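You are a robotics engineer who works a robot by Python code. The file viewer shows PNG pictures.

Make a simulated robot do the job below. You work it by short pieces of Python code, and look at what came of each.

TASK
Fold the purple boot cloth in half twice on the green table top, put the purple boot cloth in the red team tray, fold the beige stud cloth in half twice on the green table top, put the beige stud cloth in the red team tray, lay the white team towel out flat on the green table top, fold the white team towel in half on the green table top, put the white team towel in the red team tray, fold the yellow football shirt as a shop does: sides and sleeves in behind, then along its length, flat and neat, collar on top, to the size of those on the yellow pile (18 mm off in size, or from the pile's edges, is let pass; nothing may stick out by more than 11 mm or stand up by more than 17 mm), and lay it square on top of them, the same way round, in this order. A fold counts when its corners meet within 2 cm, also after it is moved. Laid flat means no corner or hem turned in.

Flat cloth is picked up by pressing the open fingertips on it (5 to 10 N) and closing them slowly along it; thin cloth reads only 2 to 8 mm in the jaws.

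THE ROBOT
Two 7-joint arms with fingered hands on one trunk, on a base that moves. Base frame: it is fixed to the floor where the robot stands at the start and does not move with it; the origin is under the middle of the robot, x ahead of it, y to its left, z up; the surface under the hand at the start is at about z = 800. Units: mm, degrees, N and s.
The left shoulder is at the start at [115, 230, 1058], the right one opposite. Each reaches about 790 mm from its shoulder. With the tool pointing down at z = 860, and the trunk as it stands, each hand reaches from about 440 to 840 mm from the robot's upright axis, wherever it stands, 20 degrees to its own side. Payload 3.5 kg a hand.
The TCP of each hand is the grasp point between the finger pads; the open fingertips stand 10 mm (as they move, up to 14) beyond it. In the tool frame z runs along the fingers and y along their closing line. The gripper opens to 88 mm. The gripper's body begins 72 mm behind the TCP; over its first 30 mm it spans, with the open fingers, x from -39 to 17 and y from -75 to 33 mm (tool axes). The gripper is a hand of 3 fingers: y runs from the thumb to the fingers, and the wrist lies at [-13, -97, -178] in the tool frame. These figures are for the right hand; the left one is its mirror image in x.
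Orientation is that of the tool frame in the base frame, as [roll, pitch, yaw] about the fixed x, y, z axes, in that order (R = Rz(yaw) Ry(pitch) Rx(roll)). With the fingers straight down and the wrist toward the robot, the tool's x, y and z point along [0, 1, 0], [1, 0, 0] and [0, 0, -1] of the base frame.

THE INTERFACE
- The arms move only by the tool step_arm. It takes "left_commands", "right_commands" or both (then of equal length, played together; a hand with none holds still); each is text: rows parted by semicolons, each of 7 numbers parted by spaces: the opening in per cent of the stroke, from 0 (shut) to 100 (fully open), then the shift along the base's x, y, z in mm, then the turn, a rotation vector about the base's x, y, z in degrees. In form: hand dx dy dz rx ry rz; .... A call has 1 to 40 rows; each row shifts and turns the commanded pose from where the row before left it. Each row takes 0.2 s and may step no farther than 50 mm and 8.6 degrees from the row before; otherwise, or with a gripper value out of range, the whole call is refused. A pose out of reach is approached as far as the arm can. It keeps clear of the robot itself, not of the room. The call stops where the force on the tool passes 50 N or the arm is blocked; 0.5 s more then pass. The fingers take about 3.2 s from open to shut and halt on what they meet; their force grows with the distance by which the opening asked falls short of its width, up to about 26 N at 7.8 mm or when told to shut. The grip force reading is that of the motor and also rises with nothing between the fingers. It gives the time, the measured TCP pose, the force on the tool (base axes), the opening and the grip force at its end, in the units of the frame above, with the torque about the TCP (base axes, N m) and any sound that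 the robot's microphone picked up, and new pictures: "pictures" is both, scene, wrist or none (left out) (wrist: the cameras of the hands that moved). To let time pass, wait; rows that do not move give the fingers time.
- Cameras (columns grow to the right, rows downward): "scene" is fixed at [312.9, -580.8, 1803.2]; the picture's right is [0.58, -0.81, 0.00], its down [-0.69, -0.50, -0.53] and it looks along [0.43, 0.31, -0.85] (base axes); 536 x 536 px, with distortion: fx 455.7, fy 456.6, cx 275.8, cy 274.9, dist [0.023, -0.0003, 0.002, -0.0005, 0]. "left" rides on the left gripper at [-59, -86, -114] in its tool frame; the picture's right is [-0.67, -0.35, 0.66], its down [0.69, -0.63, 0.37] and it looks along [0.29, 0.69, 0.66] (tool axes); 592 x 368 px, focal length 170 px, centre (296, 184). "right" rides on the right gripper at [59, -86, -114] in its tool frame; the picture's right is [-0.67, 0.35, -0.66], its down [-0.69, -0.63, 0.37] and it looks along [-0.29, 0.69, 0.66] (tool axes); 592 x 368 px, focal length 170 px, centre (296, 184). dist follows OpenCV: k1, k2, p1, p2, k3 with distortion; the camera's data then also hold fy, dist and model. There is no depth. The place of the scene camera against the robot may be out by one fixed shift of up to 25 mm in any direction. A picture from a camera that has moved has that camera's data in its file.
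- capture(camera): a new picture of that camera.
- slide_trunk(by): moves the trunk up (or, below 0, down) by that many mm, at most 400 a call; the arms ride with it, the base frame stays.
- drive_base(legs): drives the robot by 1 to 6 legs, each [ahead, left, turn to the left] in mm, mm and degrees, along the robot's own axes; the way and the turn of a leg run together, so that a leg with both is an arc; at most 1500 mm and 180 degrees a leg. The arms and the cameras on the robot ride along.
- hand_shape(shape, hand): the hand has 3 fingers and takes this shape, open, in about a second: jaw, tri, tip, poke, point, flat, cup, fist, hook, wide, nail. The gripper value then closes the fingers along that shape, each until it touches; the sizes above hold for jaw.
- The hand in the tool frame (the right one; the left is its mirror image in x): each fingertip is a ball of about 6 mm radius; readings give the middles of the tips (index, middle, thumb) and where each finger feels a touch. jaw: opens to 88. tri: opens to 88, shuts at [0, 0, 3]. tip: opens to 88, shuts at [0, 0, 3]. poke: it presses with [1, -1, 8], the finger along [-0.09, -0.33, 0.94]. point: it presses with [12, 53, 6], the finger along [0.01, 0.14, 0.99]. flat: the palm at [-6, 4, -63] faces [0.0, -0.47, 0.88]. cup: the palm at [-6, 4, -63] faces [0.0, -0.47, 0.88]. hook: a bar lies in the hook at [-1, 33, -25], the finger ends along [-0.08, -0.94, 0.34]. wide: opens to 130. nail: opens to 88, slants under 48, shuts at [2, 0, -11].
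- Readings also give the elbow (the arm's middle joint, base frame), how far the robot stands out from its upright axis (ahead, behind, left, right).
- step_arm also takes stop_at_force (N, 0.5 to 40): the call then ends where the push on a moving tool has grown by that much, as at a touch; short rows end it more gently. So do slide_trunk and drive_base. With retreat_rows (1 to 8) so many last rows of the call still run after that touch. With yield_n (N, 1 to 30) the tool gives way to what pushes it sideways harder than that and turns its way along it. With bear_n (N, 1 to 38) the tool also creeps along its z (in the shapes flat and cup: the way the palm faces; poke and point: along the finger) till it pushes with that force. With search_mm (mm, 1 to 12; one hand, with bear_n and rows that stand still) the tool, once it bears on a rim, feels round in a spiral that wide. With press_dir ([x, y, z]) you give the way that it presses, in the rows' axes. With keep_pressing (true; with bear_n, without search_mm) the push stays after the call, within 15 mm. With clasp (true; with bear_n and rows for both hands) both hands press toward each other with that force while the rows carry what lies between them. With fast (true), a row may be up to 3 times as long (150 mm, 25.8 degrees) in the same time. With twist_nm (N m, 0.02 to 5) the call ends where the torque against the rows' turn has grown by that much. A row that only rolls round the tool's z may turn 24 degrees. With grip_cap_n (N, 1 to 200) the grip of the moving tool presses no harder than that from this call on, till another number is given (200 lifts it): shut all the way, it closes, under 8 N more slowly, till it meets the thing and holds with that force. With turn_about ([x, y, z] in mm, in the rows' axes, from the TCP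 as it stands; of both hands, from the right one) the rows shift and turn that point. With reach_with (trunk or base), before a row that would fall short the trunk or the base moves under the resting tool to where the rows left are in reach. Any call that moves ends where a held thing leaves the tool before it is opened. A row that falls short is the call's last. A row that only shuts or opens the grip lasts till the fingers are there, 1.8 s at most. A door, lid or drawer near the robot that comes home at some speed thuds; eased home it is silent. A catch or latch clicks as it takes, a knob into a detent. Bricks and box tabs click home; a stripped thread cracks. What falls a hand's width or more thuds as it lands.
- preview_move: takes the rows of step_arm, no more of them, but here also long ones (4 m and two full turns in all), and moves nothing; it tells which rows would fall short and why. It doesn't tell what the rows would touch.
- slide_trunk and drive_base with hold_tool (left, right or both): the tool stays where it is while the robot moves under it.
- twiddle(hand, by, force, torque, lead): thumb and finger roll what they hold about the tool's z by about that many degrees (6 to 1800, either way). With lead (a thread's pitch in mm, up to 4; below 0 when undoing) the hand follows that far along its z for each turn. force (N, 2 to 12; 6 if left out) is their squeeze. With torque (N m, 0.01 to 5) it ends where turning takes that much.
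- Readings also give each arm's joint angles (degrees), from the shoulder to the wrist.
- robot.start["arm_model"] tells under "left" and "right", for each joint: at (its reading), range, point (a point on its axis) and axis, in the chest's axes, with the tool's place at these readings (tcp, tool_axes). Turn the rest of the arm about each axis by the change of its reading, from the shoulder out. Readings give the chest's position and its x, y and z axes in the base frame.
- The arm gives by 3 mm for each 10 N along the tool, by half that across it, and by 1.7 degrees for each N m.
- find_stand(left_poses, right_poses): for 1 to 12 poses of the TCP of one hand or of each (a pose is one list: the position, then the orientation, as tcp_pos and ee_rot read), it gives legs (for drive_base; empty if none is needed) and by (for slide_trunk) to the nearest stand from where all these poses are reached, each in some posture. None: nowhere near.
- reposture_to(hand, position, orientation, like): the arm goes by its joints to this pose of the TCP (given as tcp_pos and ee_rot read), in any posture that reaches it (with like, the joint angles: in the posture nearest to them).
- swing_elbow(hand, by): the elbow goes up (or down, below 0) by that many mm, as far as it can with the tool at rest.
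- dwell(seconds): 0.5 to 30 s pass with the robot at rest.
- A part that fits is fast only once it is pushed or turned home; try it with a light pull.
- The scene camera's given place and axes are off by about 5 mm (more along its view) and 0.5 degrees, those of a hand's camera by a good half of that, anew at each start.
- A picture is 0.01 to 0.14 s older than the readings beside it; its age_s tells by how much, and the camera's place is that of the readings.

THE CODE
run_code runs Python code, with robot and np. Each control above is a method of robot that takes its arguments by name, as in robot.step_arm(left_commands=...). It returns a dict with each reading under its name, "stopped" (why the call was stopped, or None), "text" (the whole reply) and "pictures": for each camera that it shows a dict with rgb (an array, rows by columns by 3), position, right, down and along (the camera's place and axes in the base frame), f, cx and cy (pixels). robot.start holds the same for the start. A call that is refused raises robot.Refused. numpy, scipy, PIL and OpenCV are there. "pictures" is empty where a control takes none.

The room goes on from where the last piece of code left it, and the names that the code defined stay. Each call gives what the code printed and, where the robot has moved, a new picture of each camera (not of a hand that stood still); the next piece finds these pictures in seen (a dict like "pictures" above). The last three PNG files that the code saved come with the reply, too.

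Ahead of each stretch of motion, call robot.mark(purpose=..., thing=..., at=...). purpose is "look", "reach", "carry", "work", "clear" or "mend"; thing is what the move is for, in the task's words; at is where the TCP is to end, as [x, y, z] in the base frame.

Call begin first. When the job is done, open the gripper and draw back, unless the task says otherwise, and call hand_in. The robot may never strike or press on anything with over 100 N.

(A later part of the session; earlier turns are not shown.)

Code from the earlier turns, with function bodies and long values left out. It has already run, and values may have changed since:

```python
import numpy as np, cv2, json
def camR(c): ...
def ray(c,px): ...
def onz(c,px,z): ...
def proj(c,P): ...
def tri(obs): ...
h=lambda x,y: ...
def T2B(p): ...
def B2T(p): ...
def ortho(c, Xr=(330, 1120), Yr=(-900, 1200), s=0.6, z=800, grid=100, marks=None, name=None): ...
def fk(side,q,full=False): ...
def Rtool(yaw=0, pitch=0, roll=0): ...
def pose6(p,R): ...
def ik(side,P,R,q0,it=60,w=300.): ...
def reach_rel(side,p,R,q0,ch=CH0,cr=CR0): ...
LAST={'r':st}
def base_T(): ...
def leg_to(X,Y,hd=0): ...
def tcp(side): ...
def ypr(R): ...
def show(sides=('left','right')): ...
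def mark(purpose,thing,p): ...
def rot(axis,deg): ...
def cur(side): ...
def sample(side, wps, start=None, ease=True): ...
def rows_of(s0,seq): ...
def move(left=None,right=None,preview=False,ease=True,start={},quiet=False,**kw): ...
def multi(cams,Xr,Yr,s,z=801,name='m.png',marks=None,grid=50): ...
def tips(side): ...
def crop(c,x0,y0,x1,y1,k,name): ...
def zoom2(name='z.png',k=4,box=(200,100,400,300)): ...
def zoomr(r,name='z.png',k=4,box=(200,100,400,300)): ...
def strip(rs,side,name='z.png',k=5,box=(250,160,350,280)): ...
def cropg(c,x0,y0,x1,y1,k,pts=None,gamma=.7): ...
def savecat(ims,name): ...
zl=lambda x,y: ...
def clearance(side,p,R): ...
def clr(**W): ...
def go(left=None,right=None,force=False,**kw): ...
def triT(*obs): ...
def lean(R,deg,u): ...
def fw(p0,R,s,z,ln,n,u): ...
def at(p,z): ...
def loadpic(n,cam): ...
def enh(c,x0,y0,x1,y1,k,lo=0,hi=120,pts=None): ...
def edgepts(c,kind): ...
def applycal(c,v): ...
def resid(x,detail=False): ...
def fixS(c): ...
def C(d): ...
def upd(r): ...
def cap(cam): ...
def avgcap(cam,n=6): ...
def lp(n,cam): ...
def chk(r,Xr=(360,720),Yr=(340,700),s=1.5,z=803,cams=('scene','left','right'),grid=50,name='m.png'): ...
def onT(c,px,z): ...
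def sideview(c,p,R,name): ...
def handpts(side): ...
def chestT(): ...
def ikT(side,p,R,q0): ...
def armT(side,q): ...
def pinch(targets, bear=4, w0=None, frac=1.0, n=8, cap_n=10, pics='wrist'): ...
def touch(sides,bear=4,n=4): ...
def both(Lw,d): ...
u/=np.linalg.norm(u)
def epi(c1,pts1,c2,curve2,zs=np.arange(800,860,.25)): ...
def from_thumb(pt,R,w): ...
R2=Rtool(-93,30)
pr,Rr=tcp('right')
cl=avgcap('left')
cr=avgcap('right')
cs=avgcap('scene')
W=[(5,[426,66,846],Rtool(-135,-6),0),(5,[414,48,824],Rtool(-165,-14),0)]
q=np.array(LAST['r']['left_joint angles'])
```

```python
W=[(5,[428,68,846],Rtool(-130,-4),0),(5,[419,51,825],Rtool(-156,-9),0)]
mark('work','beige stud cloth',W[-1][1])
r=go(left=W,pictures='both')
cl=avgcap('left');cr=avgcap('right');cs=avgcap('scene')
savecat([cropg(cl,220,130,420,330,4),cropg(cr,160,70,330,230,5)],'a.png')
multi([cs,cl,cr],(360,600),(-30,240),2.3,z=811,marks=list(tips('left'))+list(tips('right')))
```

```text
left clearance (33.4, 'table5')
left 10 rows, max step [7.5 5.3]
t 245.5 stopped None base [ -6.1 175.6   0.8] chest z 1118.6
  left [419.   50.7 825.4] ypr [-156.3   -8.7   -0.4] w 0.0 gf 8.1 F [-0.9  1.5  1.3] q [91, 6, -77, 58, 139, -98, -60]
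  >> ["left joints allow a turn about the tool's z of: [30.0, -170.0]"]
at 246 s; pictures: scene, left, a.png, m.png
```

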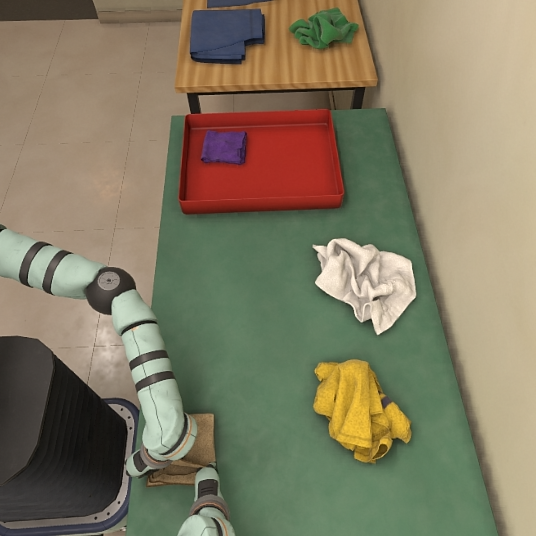

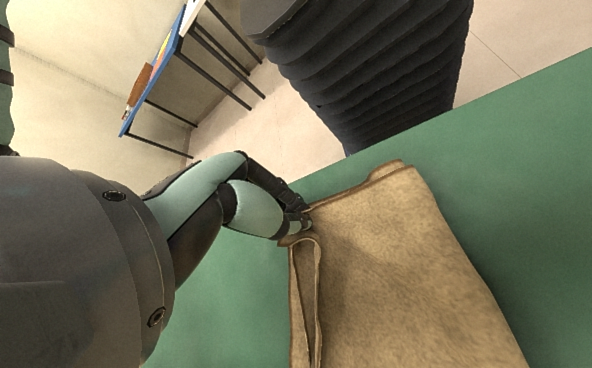

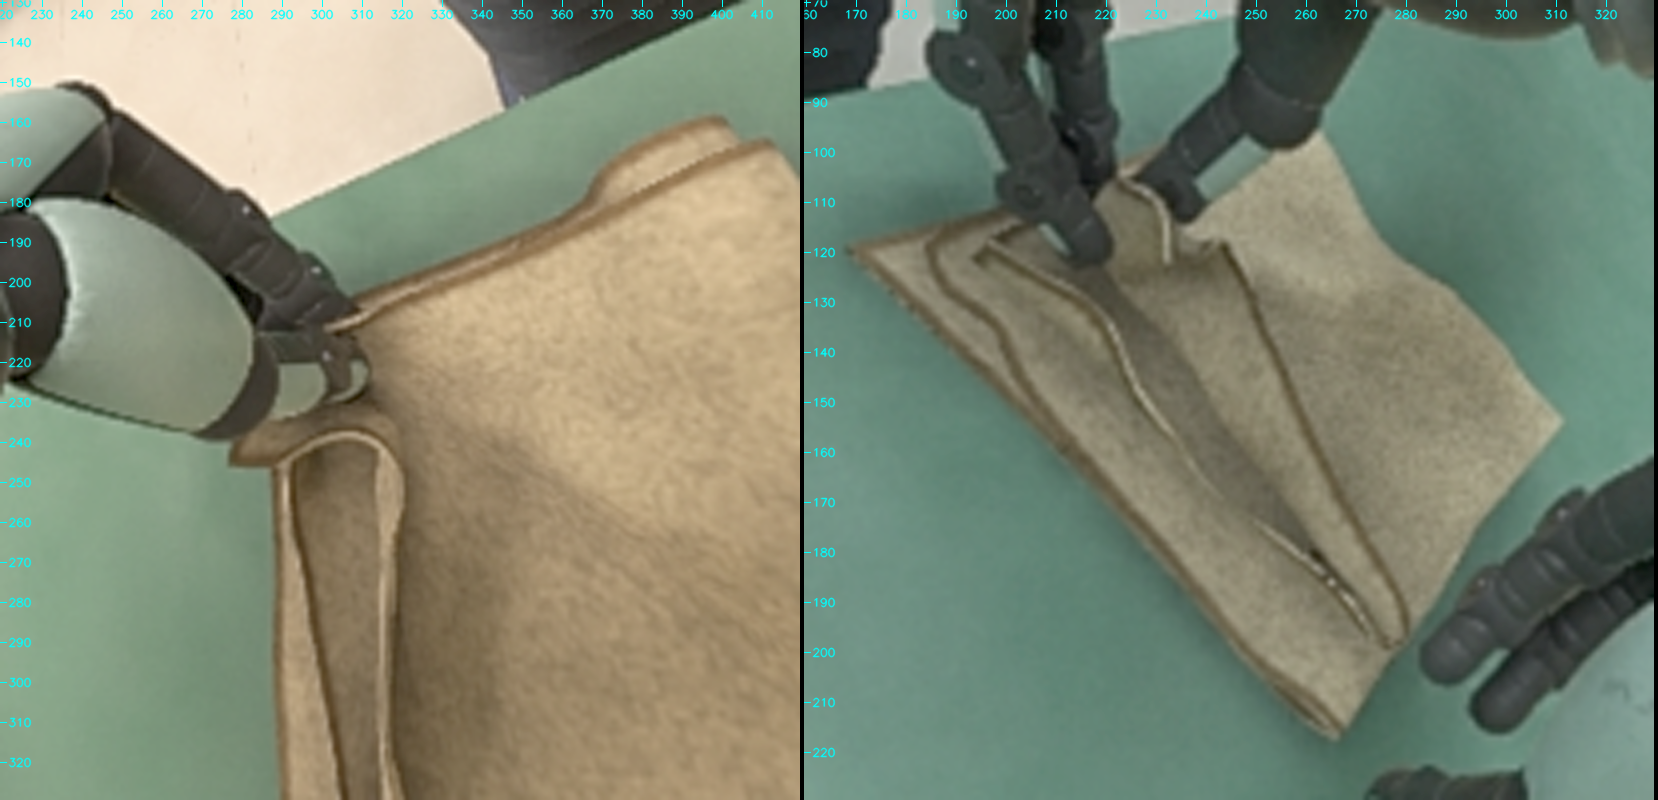

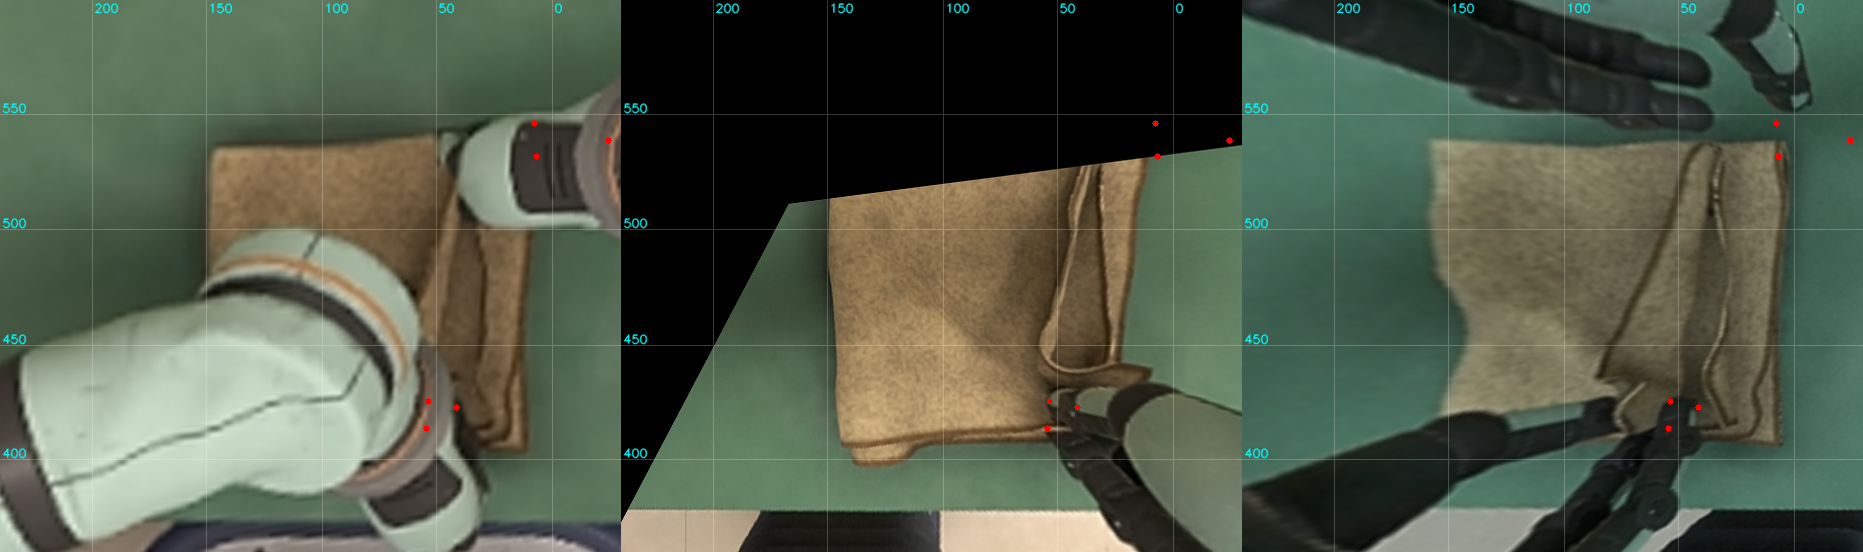

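```python
print('c4 tip',triT((cl,(277,244)),(cr,(232.5,122))))
print('c4 bend',triT((cl,(318,243)),(cr,(243,118))))
print('c1',onT(cr,(168,119),802),'c2',onT(cr,(185,119),806),'c3',onT(cr,(194,122),813))
print('fold outer',onT(cl,(414,166),808),'inner',onT(cl,(400,160),808))
print('spine lower',onT(cr,(266,217),803),'upper',onT(cr,(278,199),818), 'far fold',onT(cr,(311,154),808))
print(tips('left').round(1))
```

```text
c4 tip ([442.8, 36.1, 840.6], [[0.2, 0.6], [-0.3, -0.4]])
c4 bend ([443.7, 65.5, 828.0], [[-1.5, -4.0], [1.9, 2.3]])
c1 [[401.4  11.5 802. ]] c2 [[408.8  22.9 806. ]] c3 [[417.7  23.1 813. ]]
fold outer [[406.8 145.  808. ]] inner [[398.4 138.7 808. ]]
spine lower [[540.7   9.6 803. ]] upper [[535.1  28.8 818. ]] far fold [[539.7 160.7 808. ]]
[[413.9  54.4 822.3]
 [422.9  41.5 821.4]
 [425.6  53.6 823.6]]
at 246 s; pictures: none, as the robot has not moved
```

```python
mark('work','beige stud cloth',[405,0,860])
Ra=Rtool(-140,2);Rb=Rtool(-122,3)
r=go(left=[(5,None,None,14),(4,from_thumb([421,38,820],Ra,14),Ra,14),(4,from_thumb([409,10,819.5],Rb,14),Rb,14),(3,from_thumb([404,6,858],Rtool(-105,3),14),Rtool(-105,3),14)],pictures='both')
cl=avgcap('left');cr=avgcap('right');cs=avgcap('scene')
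savecat([cropg(cl,240,168,440,368,4),cropg(cr,160,70,330,230,5)],'a.png')
multi([cs,cl,cr],(360,600),(-30,240),2.3,z=811,marks=list(tips('left'))+list(tips('right')))
```

```text
left clearance (33.9, 'table5')
left 16 rows, max step [18.7  5.7]
t 250.3 stopped None base [ -6.1 175.6   0.8] chest z 1117.9
  left [400.4  -5.2 861.5] ypr [-104.9    2.9    0.2] w 14.8 gf 0.1 F [ 1.1  0.5 -0.3] q [94, 16, -82, 81, 118, -50, -18]
  >> ["left joints allow a turn about the tool's z of: [60.0, -20.0]"]
at 250 s; pictures: scene, left, a.png, m.png
```

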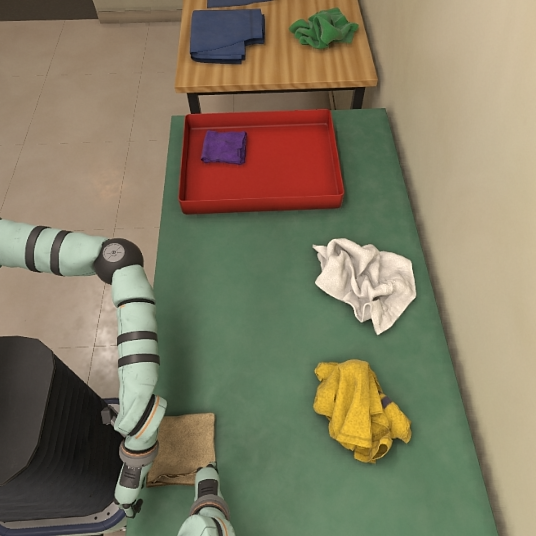

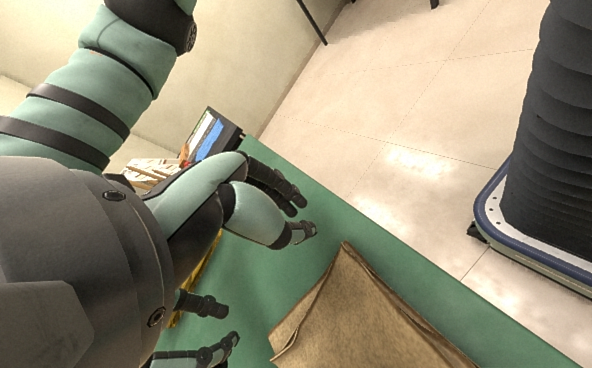

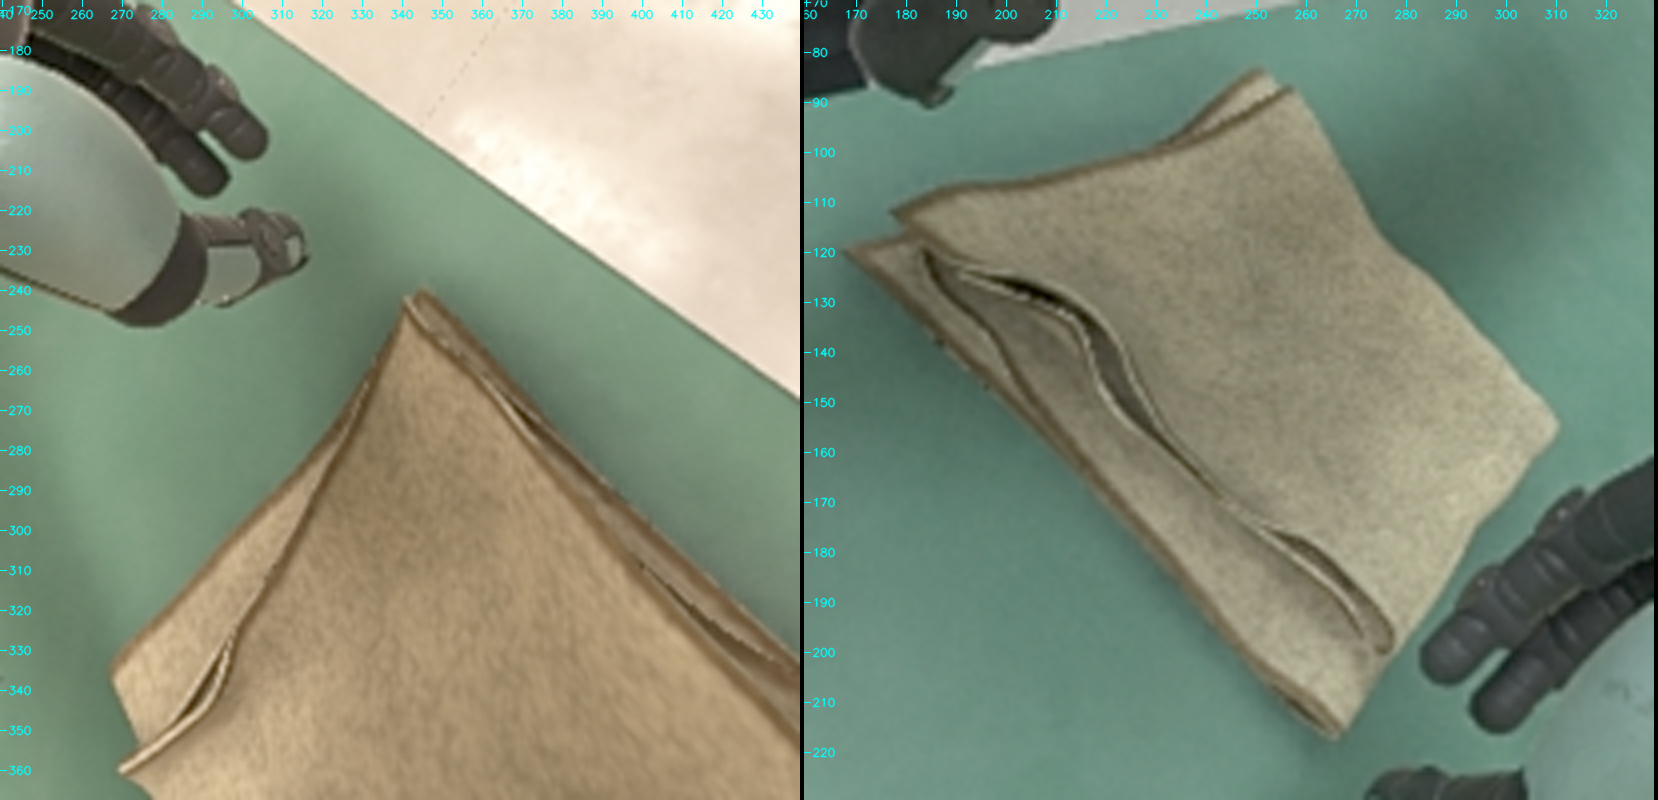

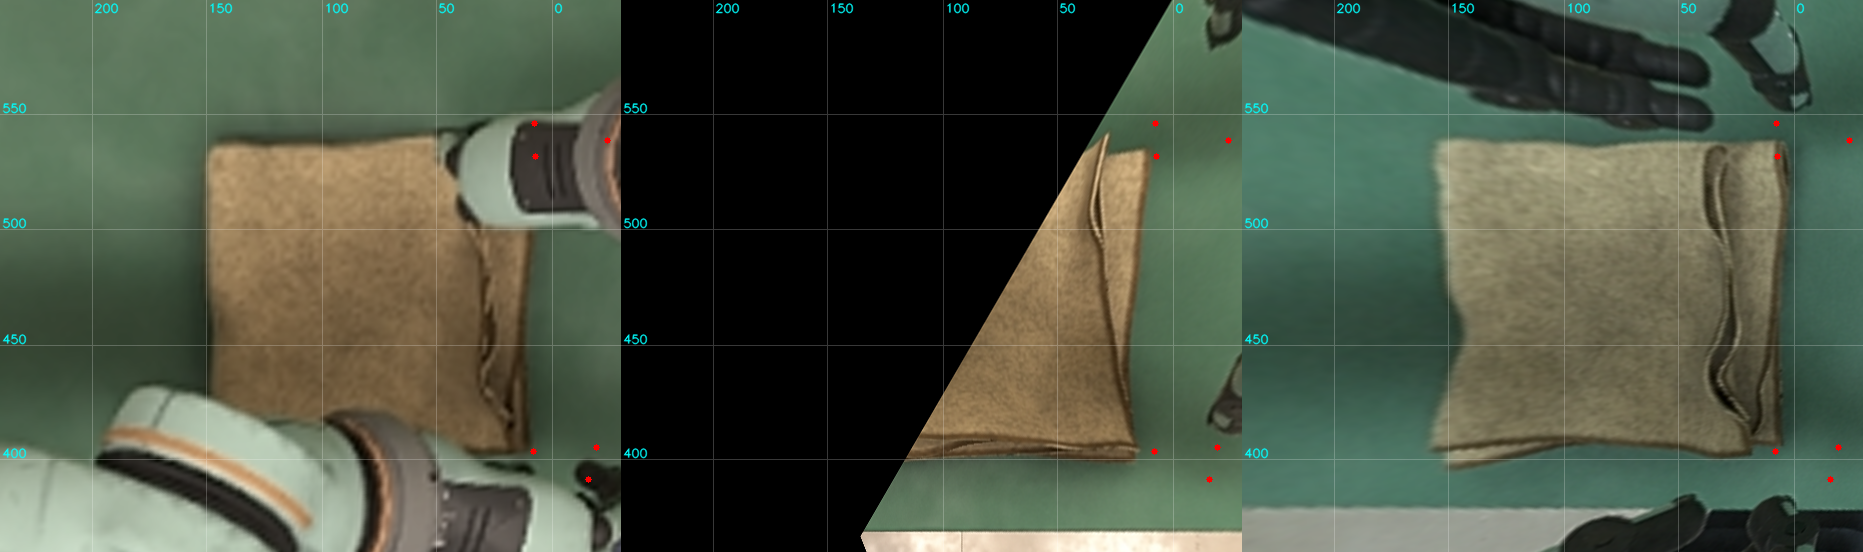

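```python
print('c4',triT((cl,(341,242)),(cr,(177,112))))
print('c1',triT((cl,(345.5,239.5)),(cr,(167.5,119.5))))
print('c2/3',onT(cr,(183,120),808))
print('upper spine',triT((cl,(269.5,360)),(cr,(277,200))))
print('lower spine',triT((cl,(267.5,336)),(cr,(266.5,217))))
print('far fold',triT((cs,(214.5,413.5)),(cr,(310.5,154))))
print('near fold',onT(cr,(257,87),815),onT(cr,(250,83),815))
```

```text
c4 ([403.7, 16.5, 813.8], [[-0.0, 0.2], [-0.3, -0.1]])
c1 ([401.1, 11.7, 800.9], [[0.0, -0.1], [0.2, 0.1]])
c2/3 [[409.9  19.1 808. ]]
upper spine ([536.4, 30.1, 814.8], [[0.4, -0.8], [0.6, 0.0]])
lower spine ([540.3, 8.6, 805.6], [[-0.1, 0.2], [-0.1, -0.0]])
far fold ([537.4, 146.3, 816.1], [[-0.5, -0.2], [0.2, 0.7]])
near fold [[406.2 150.5 815. ]] [[397.8 142.7 815. ]]
at 250 s; pictures: none, as the robot has not moved
```

```python
Rp=Rtool(93,-5)
mark('mend','beige stud cloth',[524,37,816])
r=go(right=[(4,[525,35,842],Rp,26),(4,[524,37,815.8],Rp,26)],pictures='none')
print(tips('right').round(1))
p,R=tcp('right');y=np.r_[R[:2,1]/np.linalg.norm(R[:2,1]),0]
r=move(right=[(7,np.r_[(p+11*y)[:2],815.2],Rtool(93,-4),(26,0)),(3,None,None,0)],ease=False,grip_cap_n=8)
r=go(right=[(3,[524,43,829],Rtool(93,4),0)],pictures='both')
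cl=avgcap('left');cr=avgcap('right');cs=avgcap('scene')
savecat([cropg(cl,220,218,420,368,4),cropg(cr,150,110,350,310,4)],'a.png')
```

```text
right clearance (26.7, 'table5')
right 8 rows, max step [16.2  1.2]
t 252.3 stopped None base [ -6.1 175.6   0.8] chest z 1119.1
  right [524.3  36.6 816. ] ypr [93.1 -5.1  0. ] w 26.9 gf 0.0 F [ 0.9 -0.   2.2] q [66, 50, -58, 84, 120, -78, -32]
  >> ["right joints allow a turn about the tool's z of: [40.0, -140.0]"]
[[518.3  54.8 811.1]
 [532.3  55.4 810.9]
 [525.2  17.8 815.3]]
right 10 rows, max step [1.6 0.2]
t 254.7 stopped None base [ -6.1 175.6   0.8] chest z 1118.9
  right [524.1  48.  815.4] ypr [93.1 -3.9  0. ] w 0.0 gf 7.8 F [ 1.2 -0.7  2. ] q [66, 49, -58, 84, 120, -77, -32]
  >> ["right joints allow a turn about the tool's z of: [40.0, -130.0]"]
right clearance (32.2, 'table5')
right 3 rows, max step [7.  2.6]
t 255.8 stopped None base [ -6.1 175.6   0.8] chest z 1118.9
  right [524.2  43.  828.6] ypr [93.   4.1 -0.1] w 0.0 gf 7.9 F [ 0.6 -0.6  1.9] q [62, 51, -52, 84, 126, -76, -39]
  >> ["right joints allow a turn about the tool's z of: [60.0, -150.0]"]
at 256 s; pictures: scene, right, a.png
```

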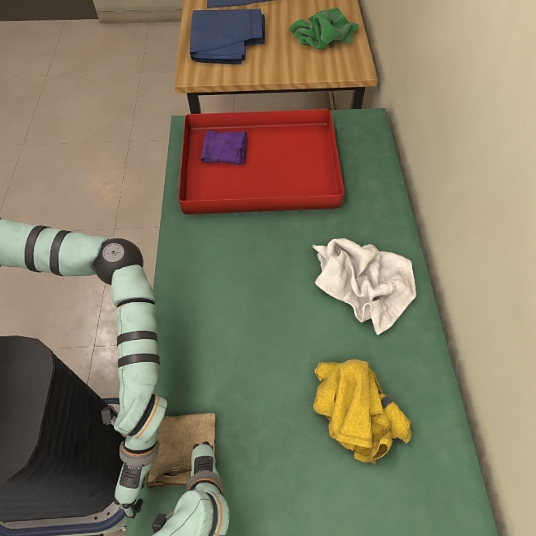

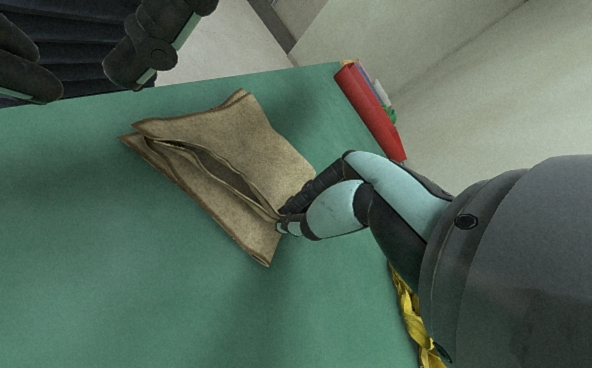

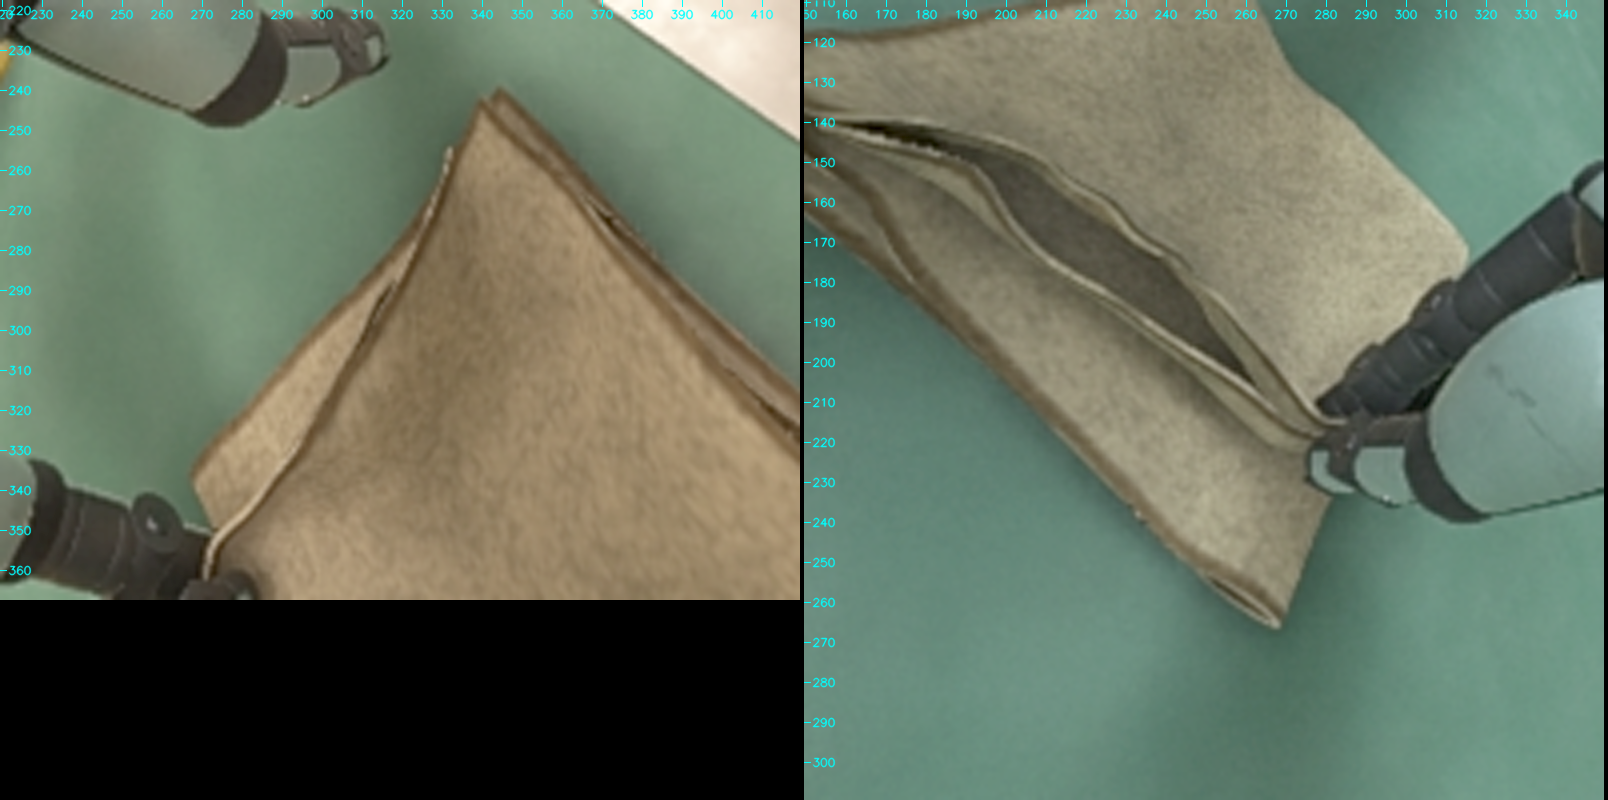

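```python
mark('mend','beige stud cloth',[527,21,820])
r=go(right=[(4,[526,28,828],Rtool(93,20),0),(3,[527,21,820],Rtool(93,30),0)],pictures='both')
cl=avgcap('left');cr=avgcap('right');cs=avgcap('scene')
savecat([cropg(cl,220,218,420,368,4),cropg(cr,130,100,330,300,4)],'a.png')
multi([cs,cl,cr],(360,600),(-30,240),2.3,z=806,marks=list(tips('left'))+list(tips('right')))
```

```text
right clearance (26.9, 'table4')
right 7 rows, max step [5. 4.]
t 257.7 stopped None base [ -6.1 175.6   0.8] chest z 1118.9
  right [526.8  21.2 819.5] ypr [92.8 29.9  0. ] w 0.0 gf 8.2 F [-0.1  0.6  1.5] q [49, 46, -37, 70, 150, -83, -63]
  >> ["right joints allow a turn about the tool's z of: [50.0, -180.0]"]
at 258 s; pictures: scene, right, a.png, m.png
```

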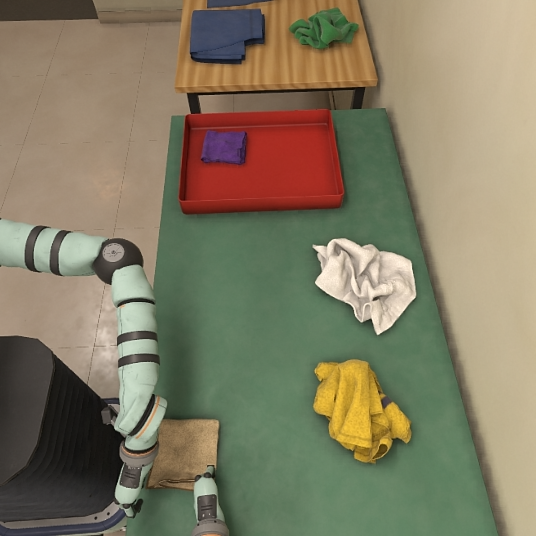

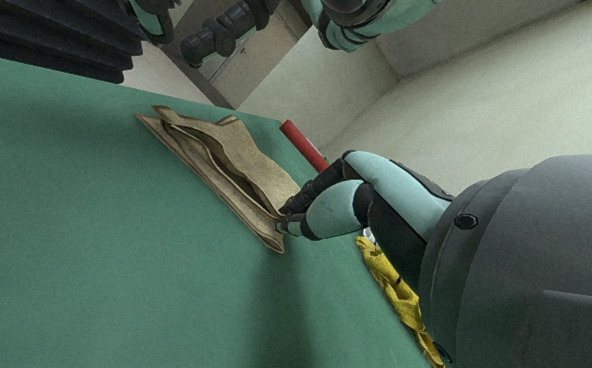

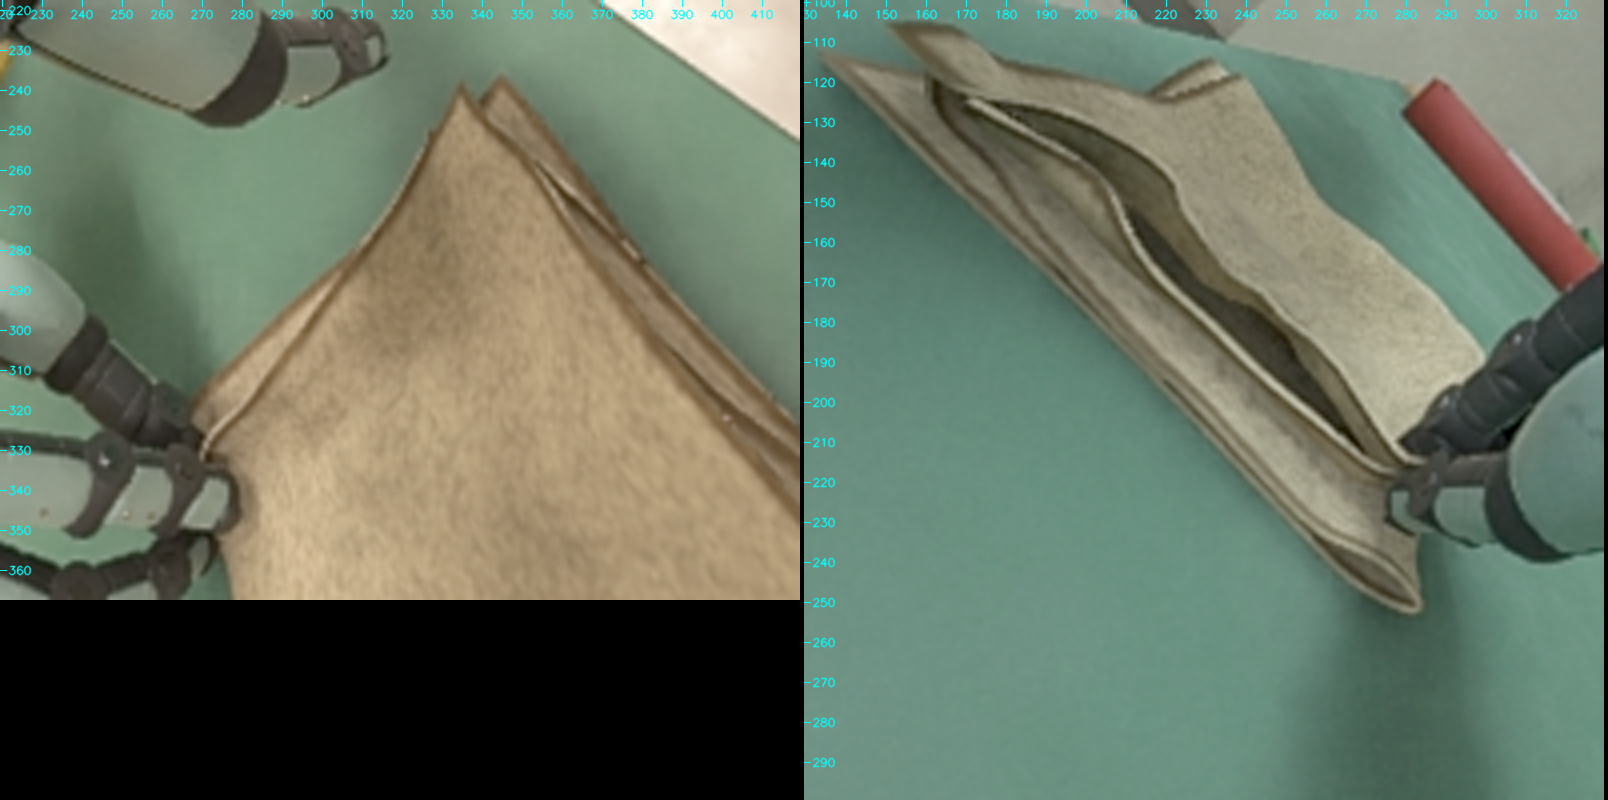

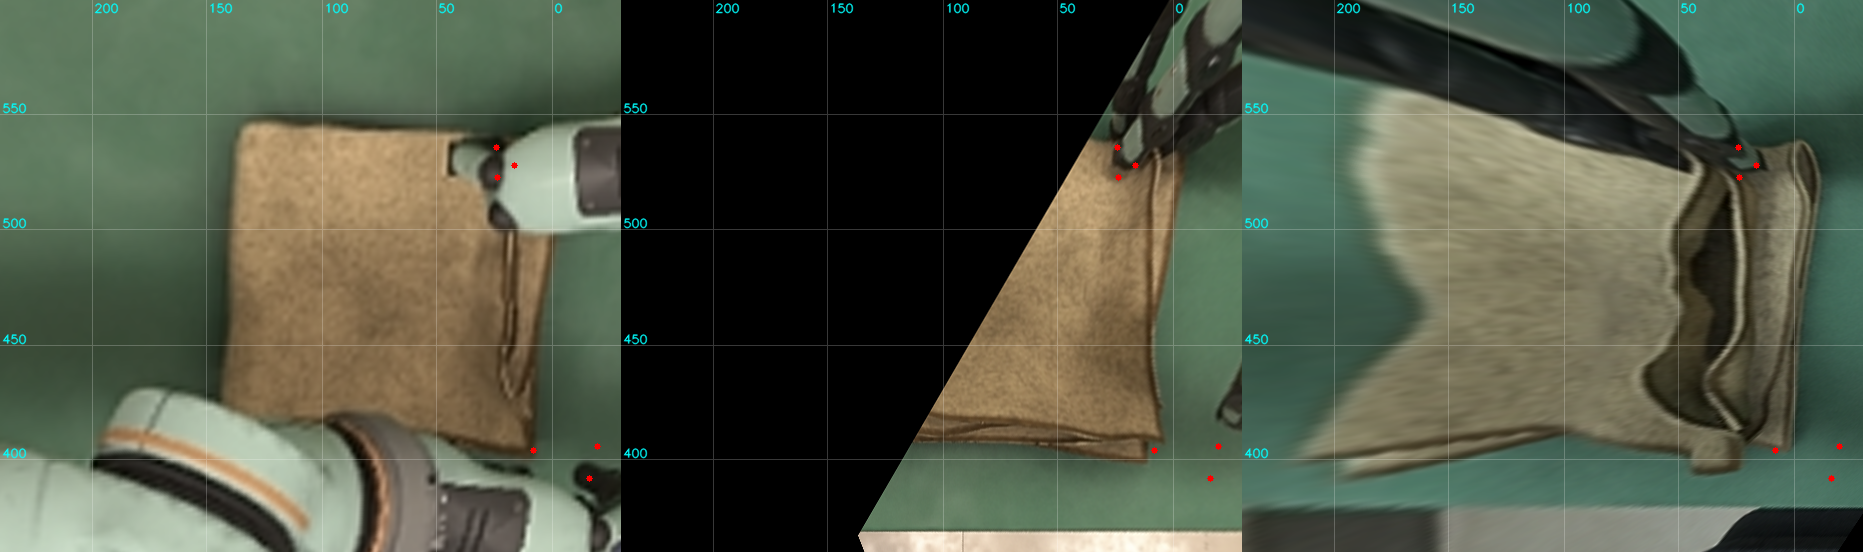

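```python
mark('clear','beige stud cloth',[532,-22,858])
r=go(right=[(5,None,None,16),(4,[527,6,823],Rtool(93,2),16),(3,[528,-14,822],Rtool(93,-2),16),(3,[532,-22,858],Rtool(90,0),16)],pictures='both')
cl=avgcap('left');cr=avgcap('right');cs=avgcap('scene')
savecat([cropg(cl,240,168,440,368,4),cropg(cr,160,70,330,230,5)],'a.png')
multi([cs,cl,cr],(360,600),(-30,240),2.3,z=811,marks=list(tips('left'))+list(tips('right')))
```

```text
right clearance (26.5, 'table4')
right 15 rows, max step [17.7  7. ]
t 261.8 stopped None base [ -6.1 175.6   0.8] chest z 1118.9
  right [531.5 -22.2 858.5] ypr [90.2  0.1  0.2] w 17.9 gf 0.1 F [-0.6 -0.1  0. ] q [63, 58, -50, 84, 131, -83, -36]
  >> ["right joints allow a turn about the tool's z of: [80.0, -70.0]"]
at 262 s; pictures: scene, right, a.png, m.png
```

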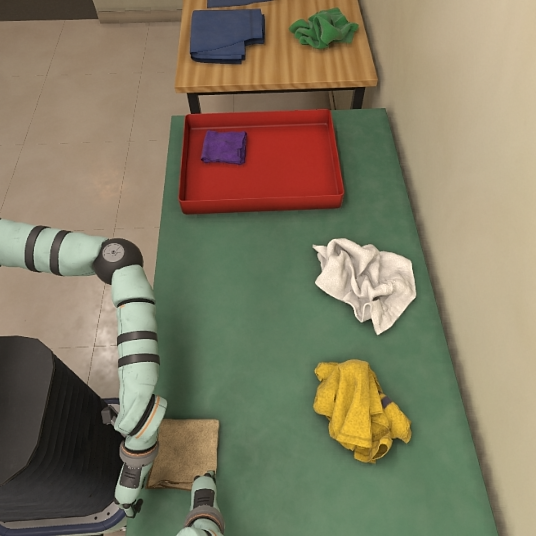

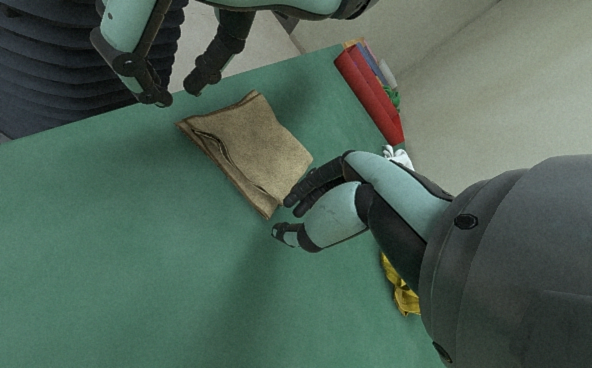

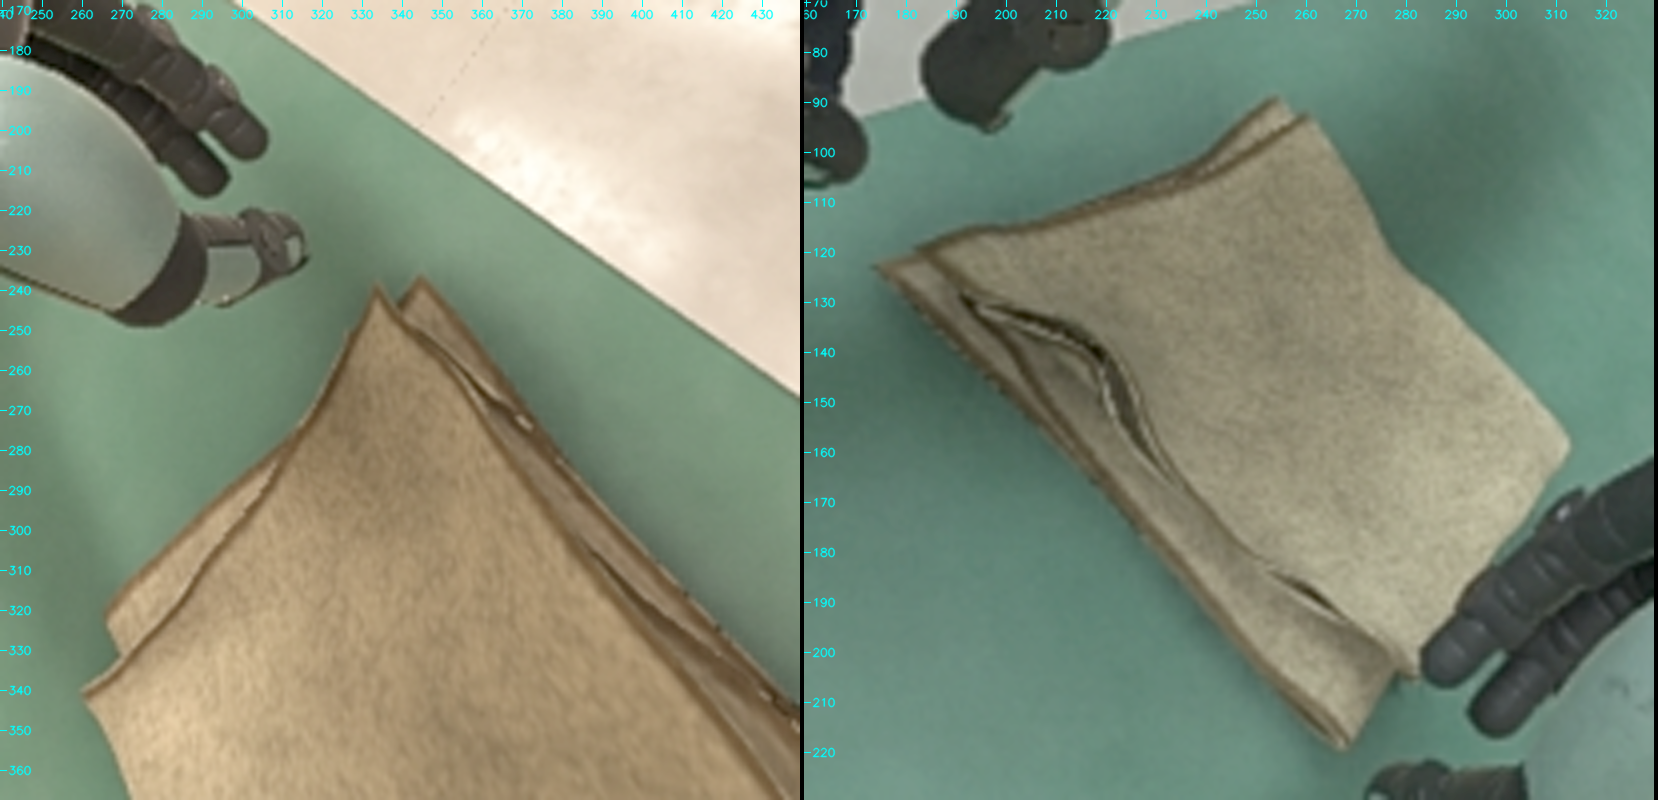

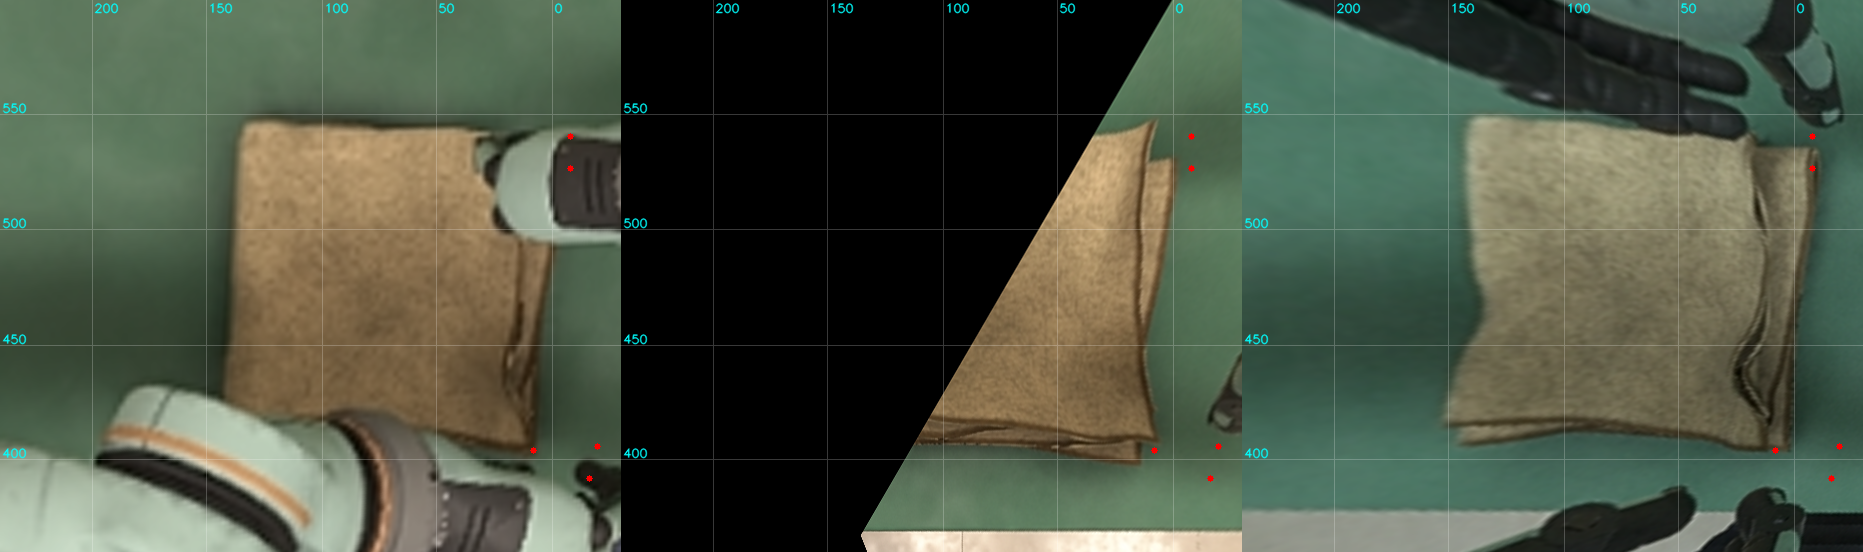

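```python
print('c4',triT((cl,(333.5,238)),(cr,(182,119.5))))
print('c1',triT((cl,(344.5,236.5)),(cr,(173,122.5))))
print('upper spine',triT((cl,(260,341)),(cr,(282.5,205.5))))
print('lower spine',triT((cl,(265.5,321)),(cr,(268,219))))
print('far fold',triT((cs,(218.5,420)),(cr,(312.5,158))))
print('c3',triT((cl,(327,250)),(cr,(191,129))))
```

```text
c4 ([406.1, 8.3, 815.4], [[-0.0, 0.1], [-0.1, -0.0]])
c1 ([399.5, 8.7, 801.3], [[0.1, -0.5], [0.6, 0.3]])
upper spine ([539.1, 12.3, 818.8], [[-0.3, 0.4], [-0.3, -0.0]])
lower spine ([537.5, -5.4, 804.7], [[-0.1, 0.2], [-0.2, -0.0]])
far fold ([546.7, 132.2, 815.2], [[-0.3, -0.1], [0.1, 0.4]])
c3 ([418.3, 8.9, 814.3], [[0.4, -1.7], [1.9, 0.8]])
at 262 s; pictures: none, as the robot has not moved
```

```python
def hh(left=None,right=None):
    out={}
    for s,w in (('left',left),('right',right)):
        out[s]=[(P,R) for P,R,g in sample(s,w)[1]] if w else [tcp(s)]
    n=max(len(v) for v in out.values()); best=(1e9,0)
    for i in range(n):
        S=[]
        for s in ('left','right'):
            P,R=out[s][min(i,len(out[s])-1)]; hp=handpts(s)+[([0,0,0],16),([-11*(1 if s=='right' else -1),-20,-85],30)]
            S.append((np.array([P+R@np.array(a,float) for a,_ in hp]),np.array([b for _,b in hp])))
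        d=np.linalg.norm(S[0][0][:,None]-S[1][0][None],axis=2)-S[0][1][:,None]-S[1][1][None]
        best=min(best,(round(float(d.min()),1),i))
    print('hand-hand',best); return best[0]
Rs_=Rtool(-50,10)
WR=[(4,[531,16,838],Rtool(90,5),3),(4,[531,19,814.5],Rtool(90,5),3)]
WL=[(7,[455,22,848],Rs_,3),(4,[460,24,816],Rs_,3),(7,[394,19,815.5],Rs_,3),(3,[392,30,860],Rs_,3)]
hh(WL,WR)
p=move(left=WL,right=WR,preview=True)
```

```text
hand-hand (28.2, 7)
left 21 rows, max step [22.1  7.9]
right 8 rows, max step [14.7  1.2]
every row is in reach
left fingertips at the last pose, as now bent (base frame): [[260.0, -300.0, 859.0], [274.0, -303.0, 859.0], [270.0, -274.0, 855.0]]
right fingertips at the last pose, as now bent (base frame): [[354.0, -391.0, 813.0], [363.0, -402.0, 813.0], [334.0, -413.0, 811.0]]
at 262 s; pictures: scene
```

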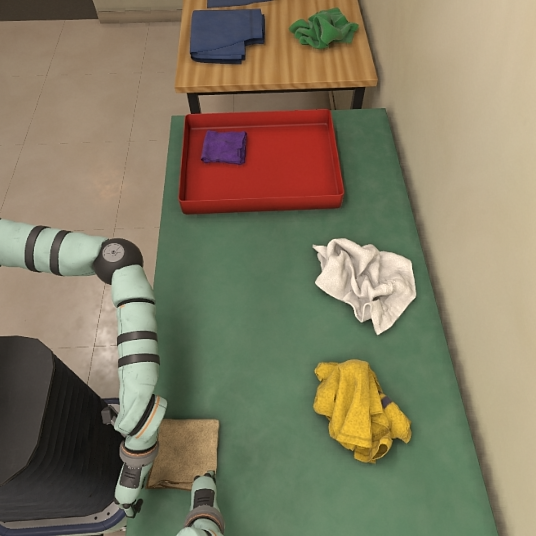

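```python
WR=[(4,[531,16,838],Rtool(90,5),3),(4,[531,19,812.8],Rtool(90,5),3)]
WL=[(7,[455,22,848],Rs_,3),(4,[460,24,816.5],Rs_,3),(8,[394,19,816],Rs_,3),(3,[392,34,860],Rs_,3)]
mark('work','beige stud cloth',[392,34,860])
r=go(left=WL,right=WR,pictures='both')
cl=avgcap('left');cr=avgcap('right');cs=avgcap('scene')
savecat([cropg(cl,240,168,440,368,4),cropg(cr,110,80,310,280,4)],'a.png')
multi([cs,cl,cr],(360,600),(-30,240),2.3,z=811,marks=list(tips('left'))+list(tips('right')))
```

```text
left clearance (35.5, 'table5')
right clearance (29.7, 'table5')
left 22 rows, max step [22.4  7.9]
right 8 rows, max step [14.7  1.2]
t 266.7 stopped None base [ -6.1 175.6   0.8] chest z 1117.6
  left [391.7  34.9 859.9] ypr [-49.8   9.8   0.1] w 2.7 gf 0.2 F [ 0.7 -0.8  1.2] q [89, 23, -85, 112, 51, -72, 93]
  right [530.7  19.  812.9] ypr [89.8  4.8  0. ] w 3.1 gf 0.0 F [-0.8 -1.   2.7] q [58, 51, -49, 82, 126, -76, -41]
  >> ["left joints allow a turn about the tool's z of: [40.0, -60.0]", "right joints allow a turn about the tool's z of: [140.0, -200.0]"]
at 267 s; pictures: scene, right, left, a.png, m.png
```

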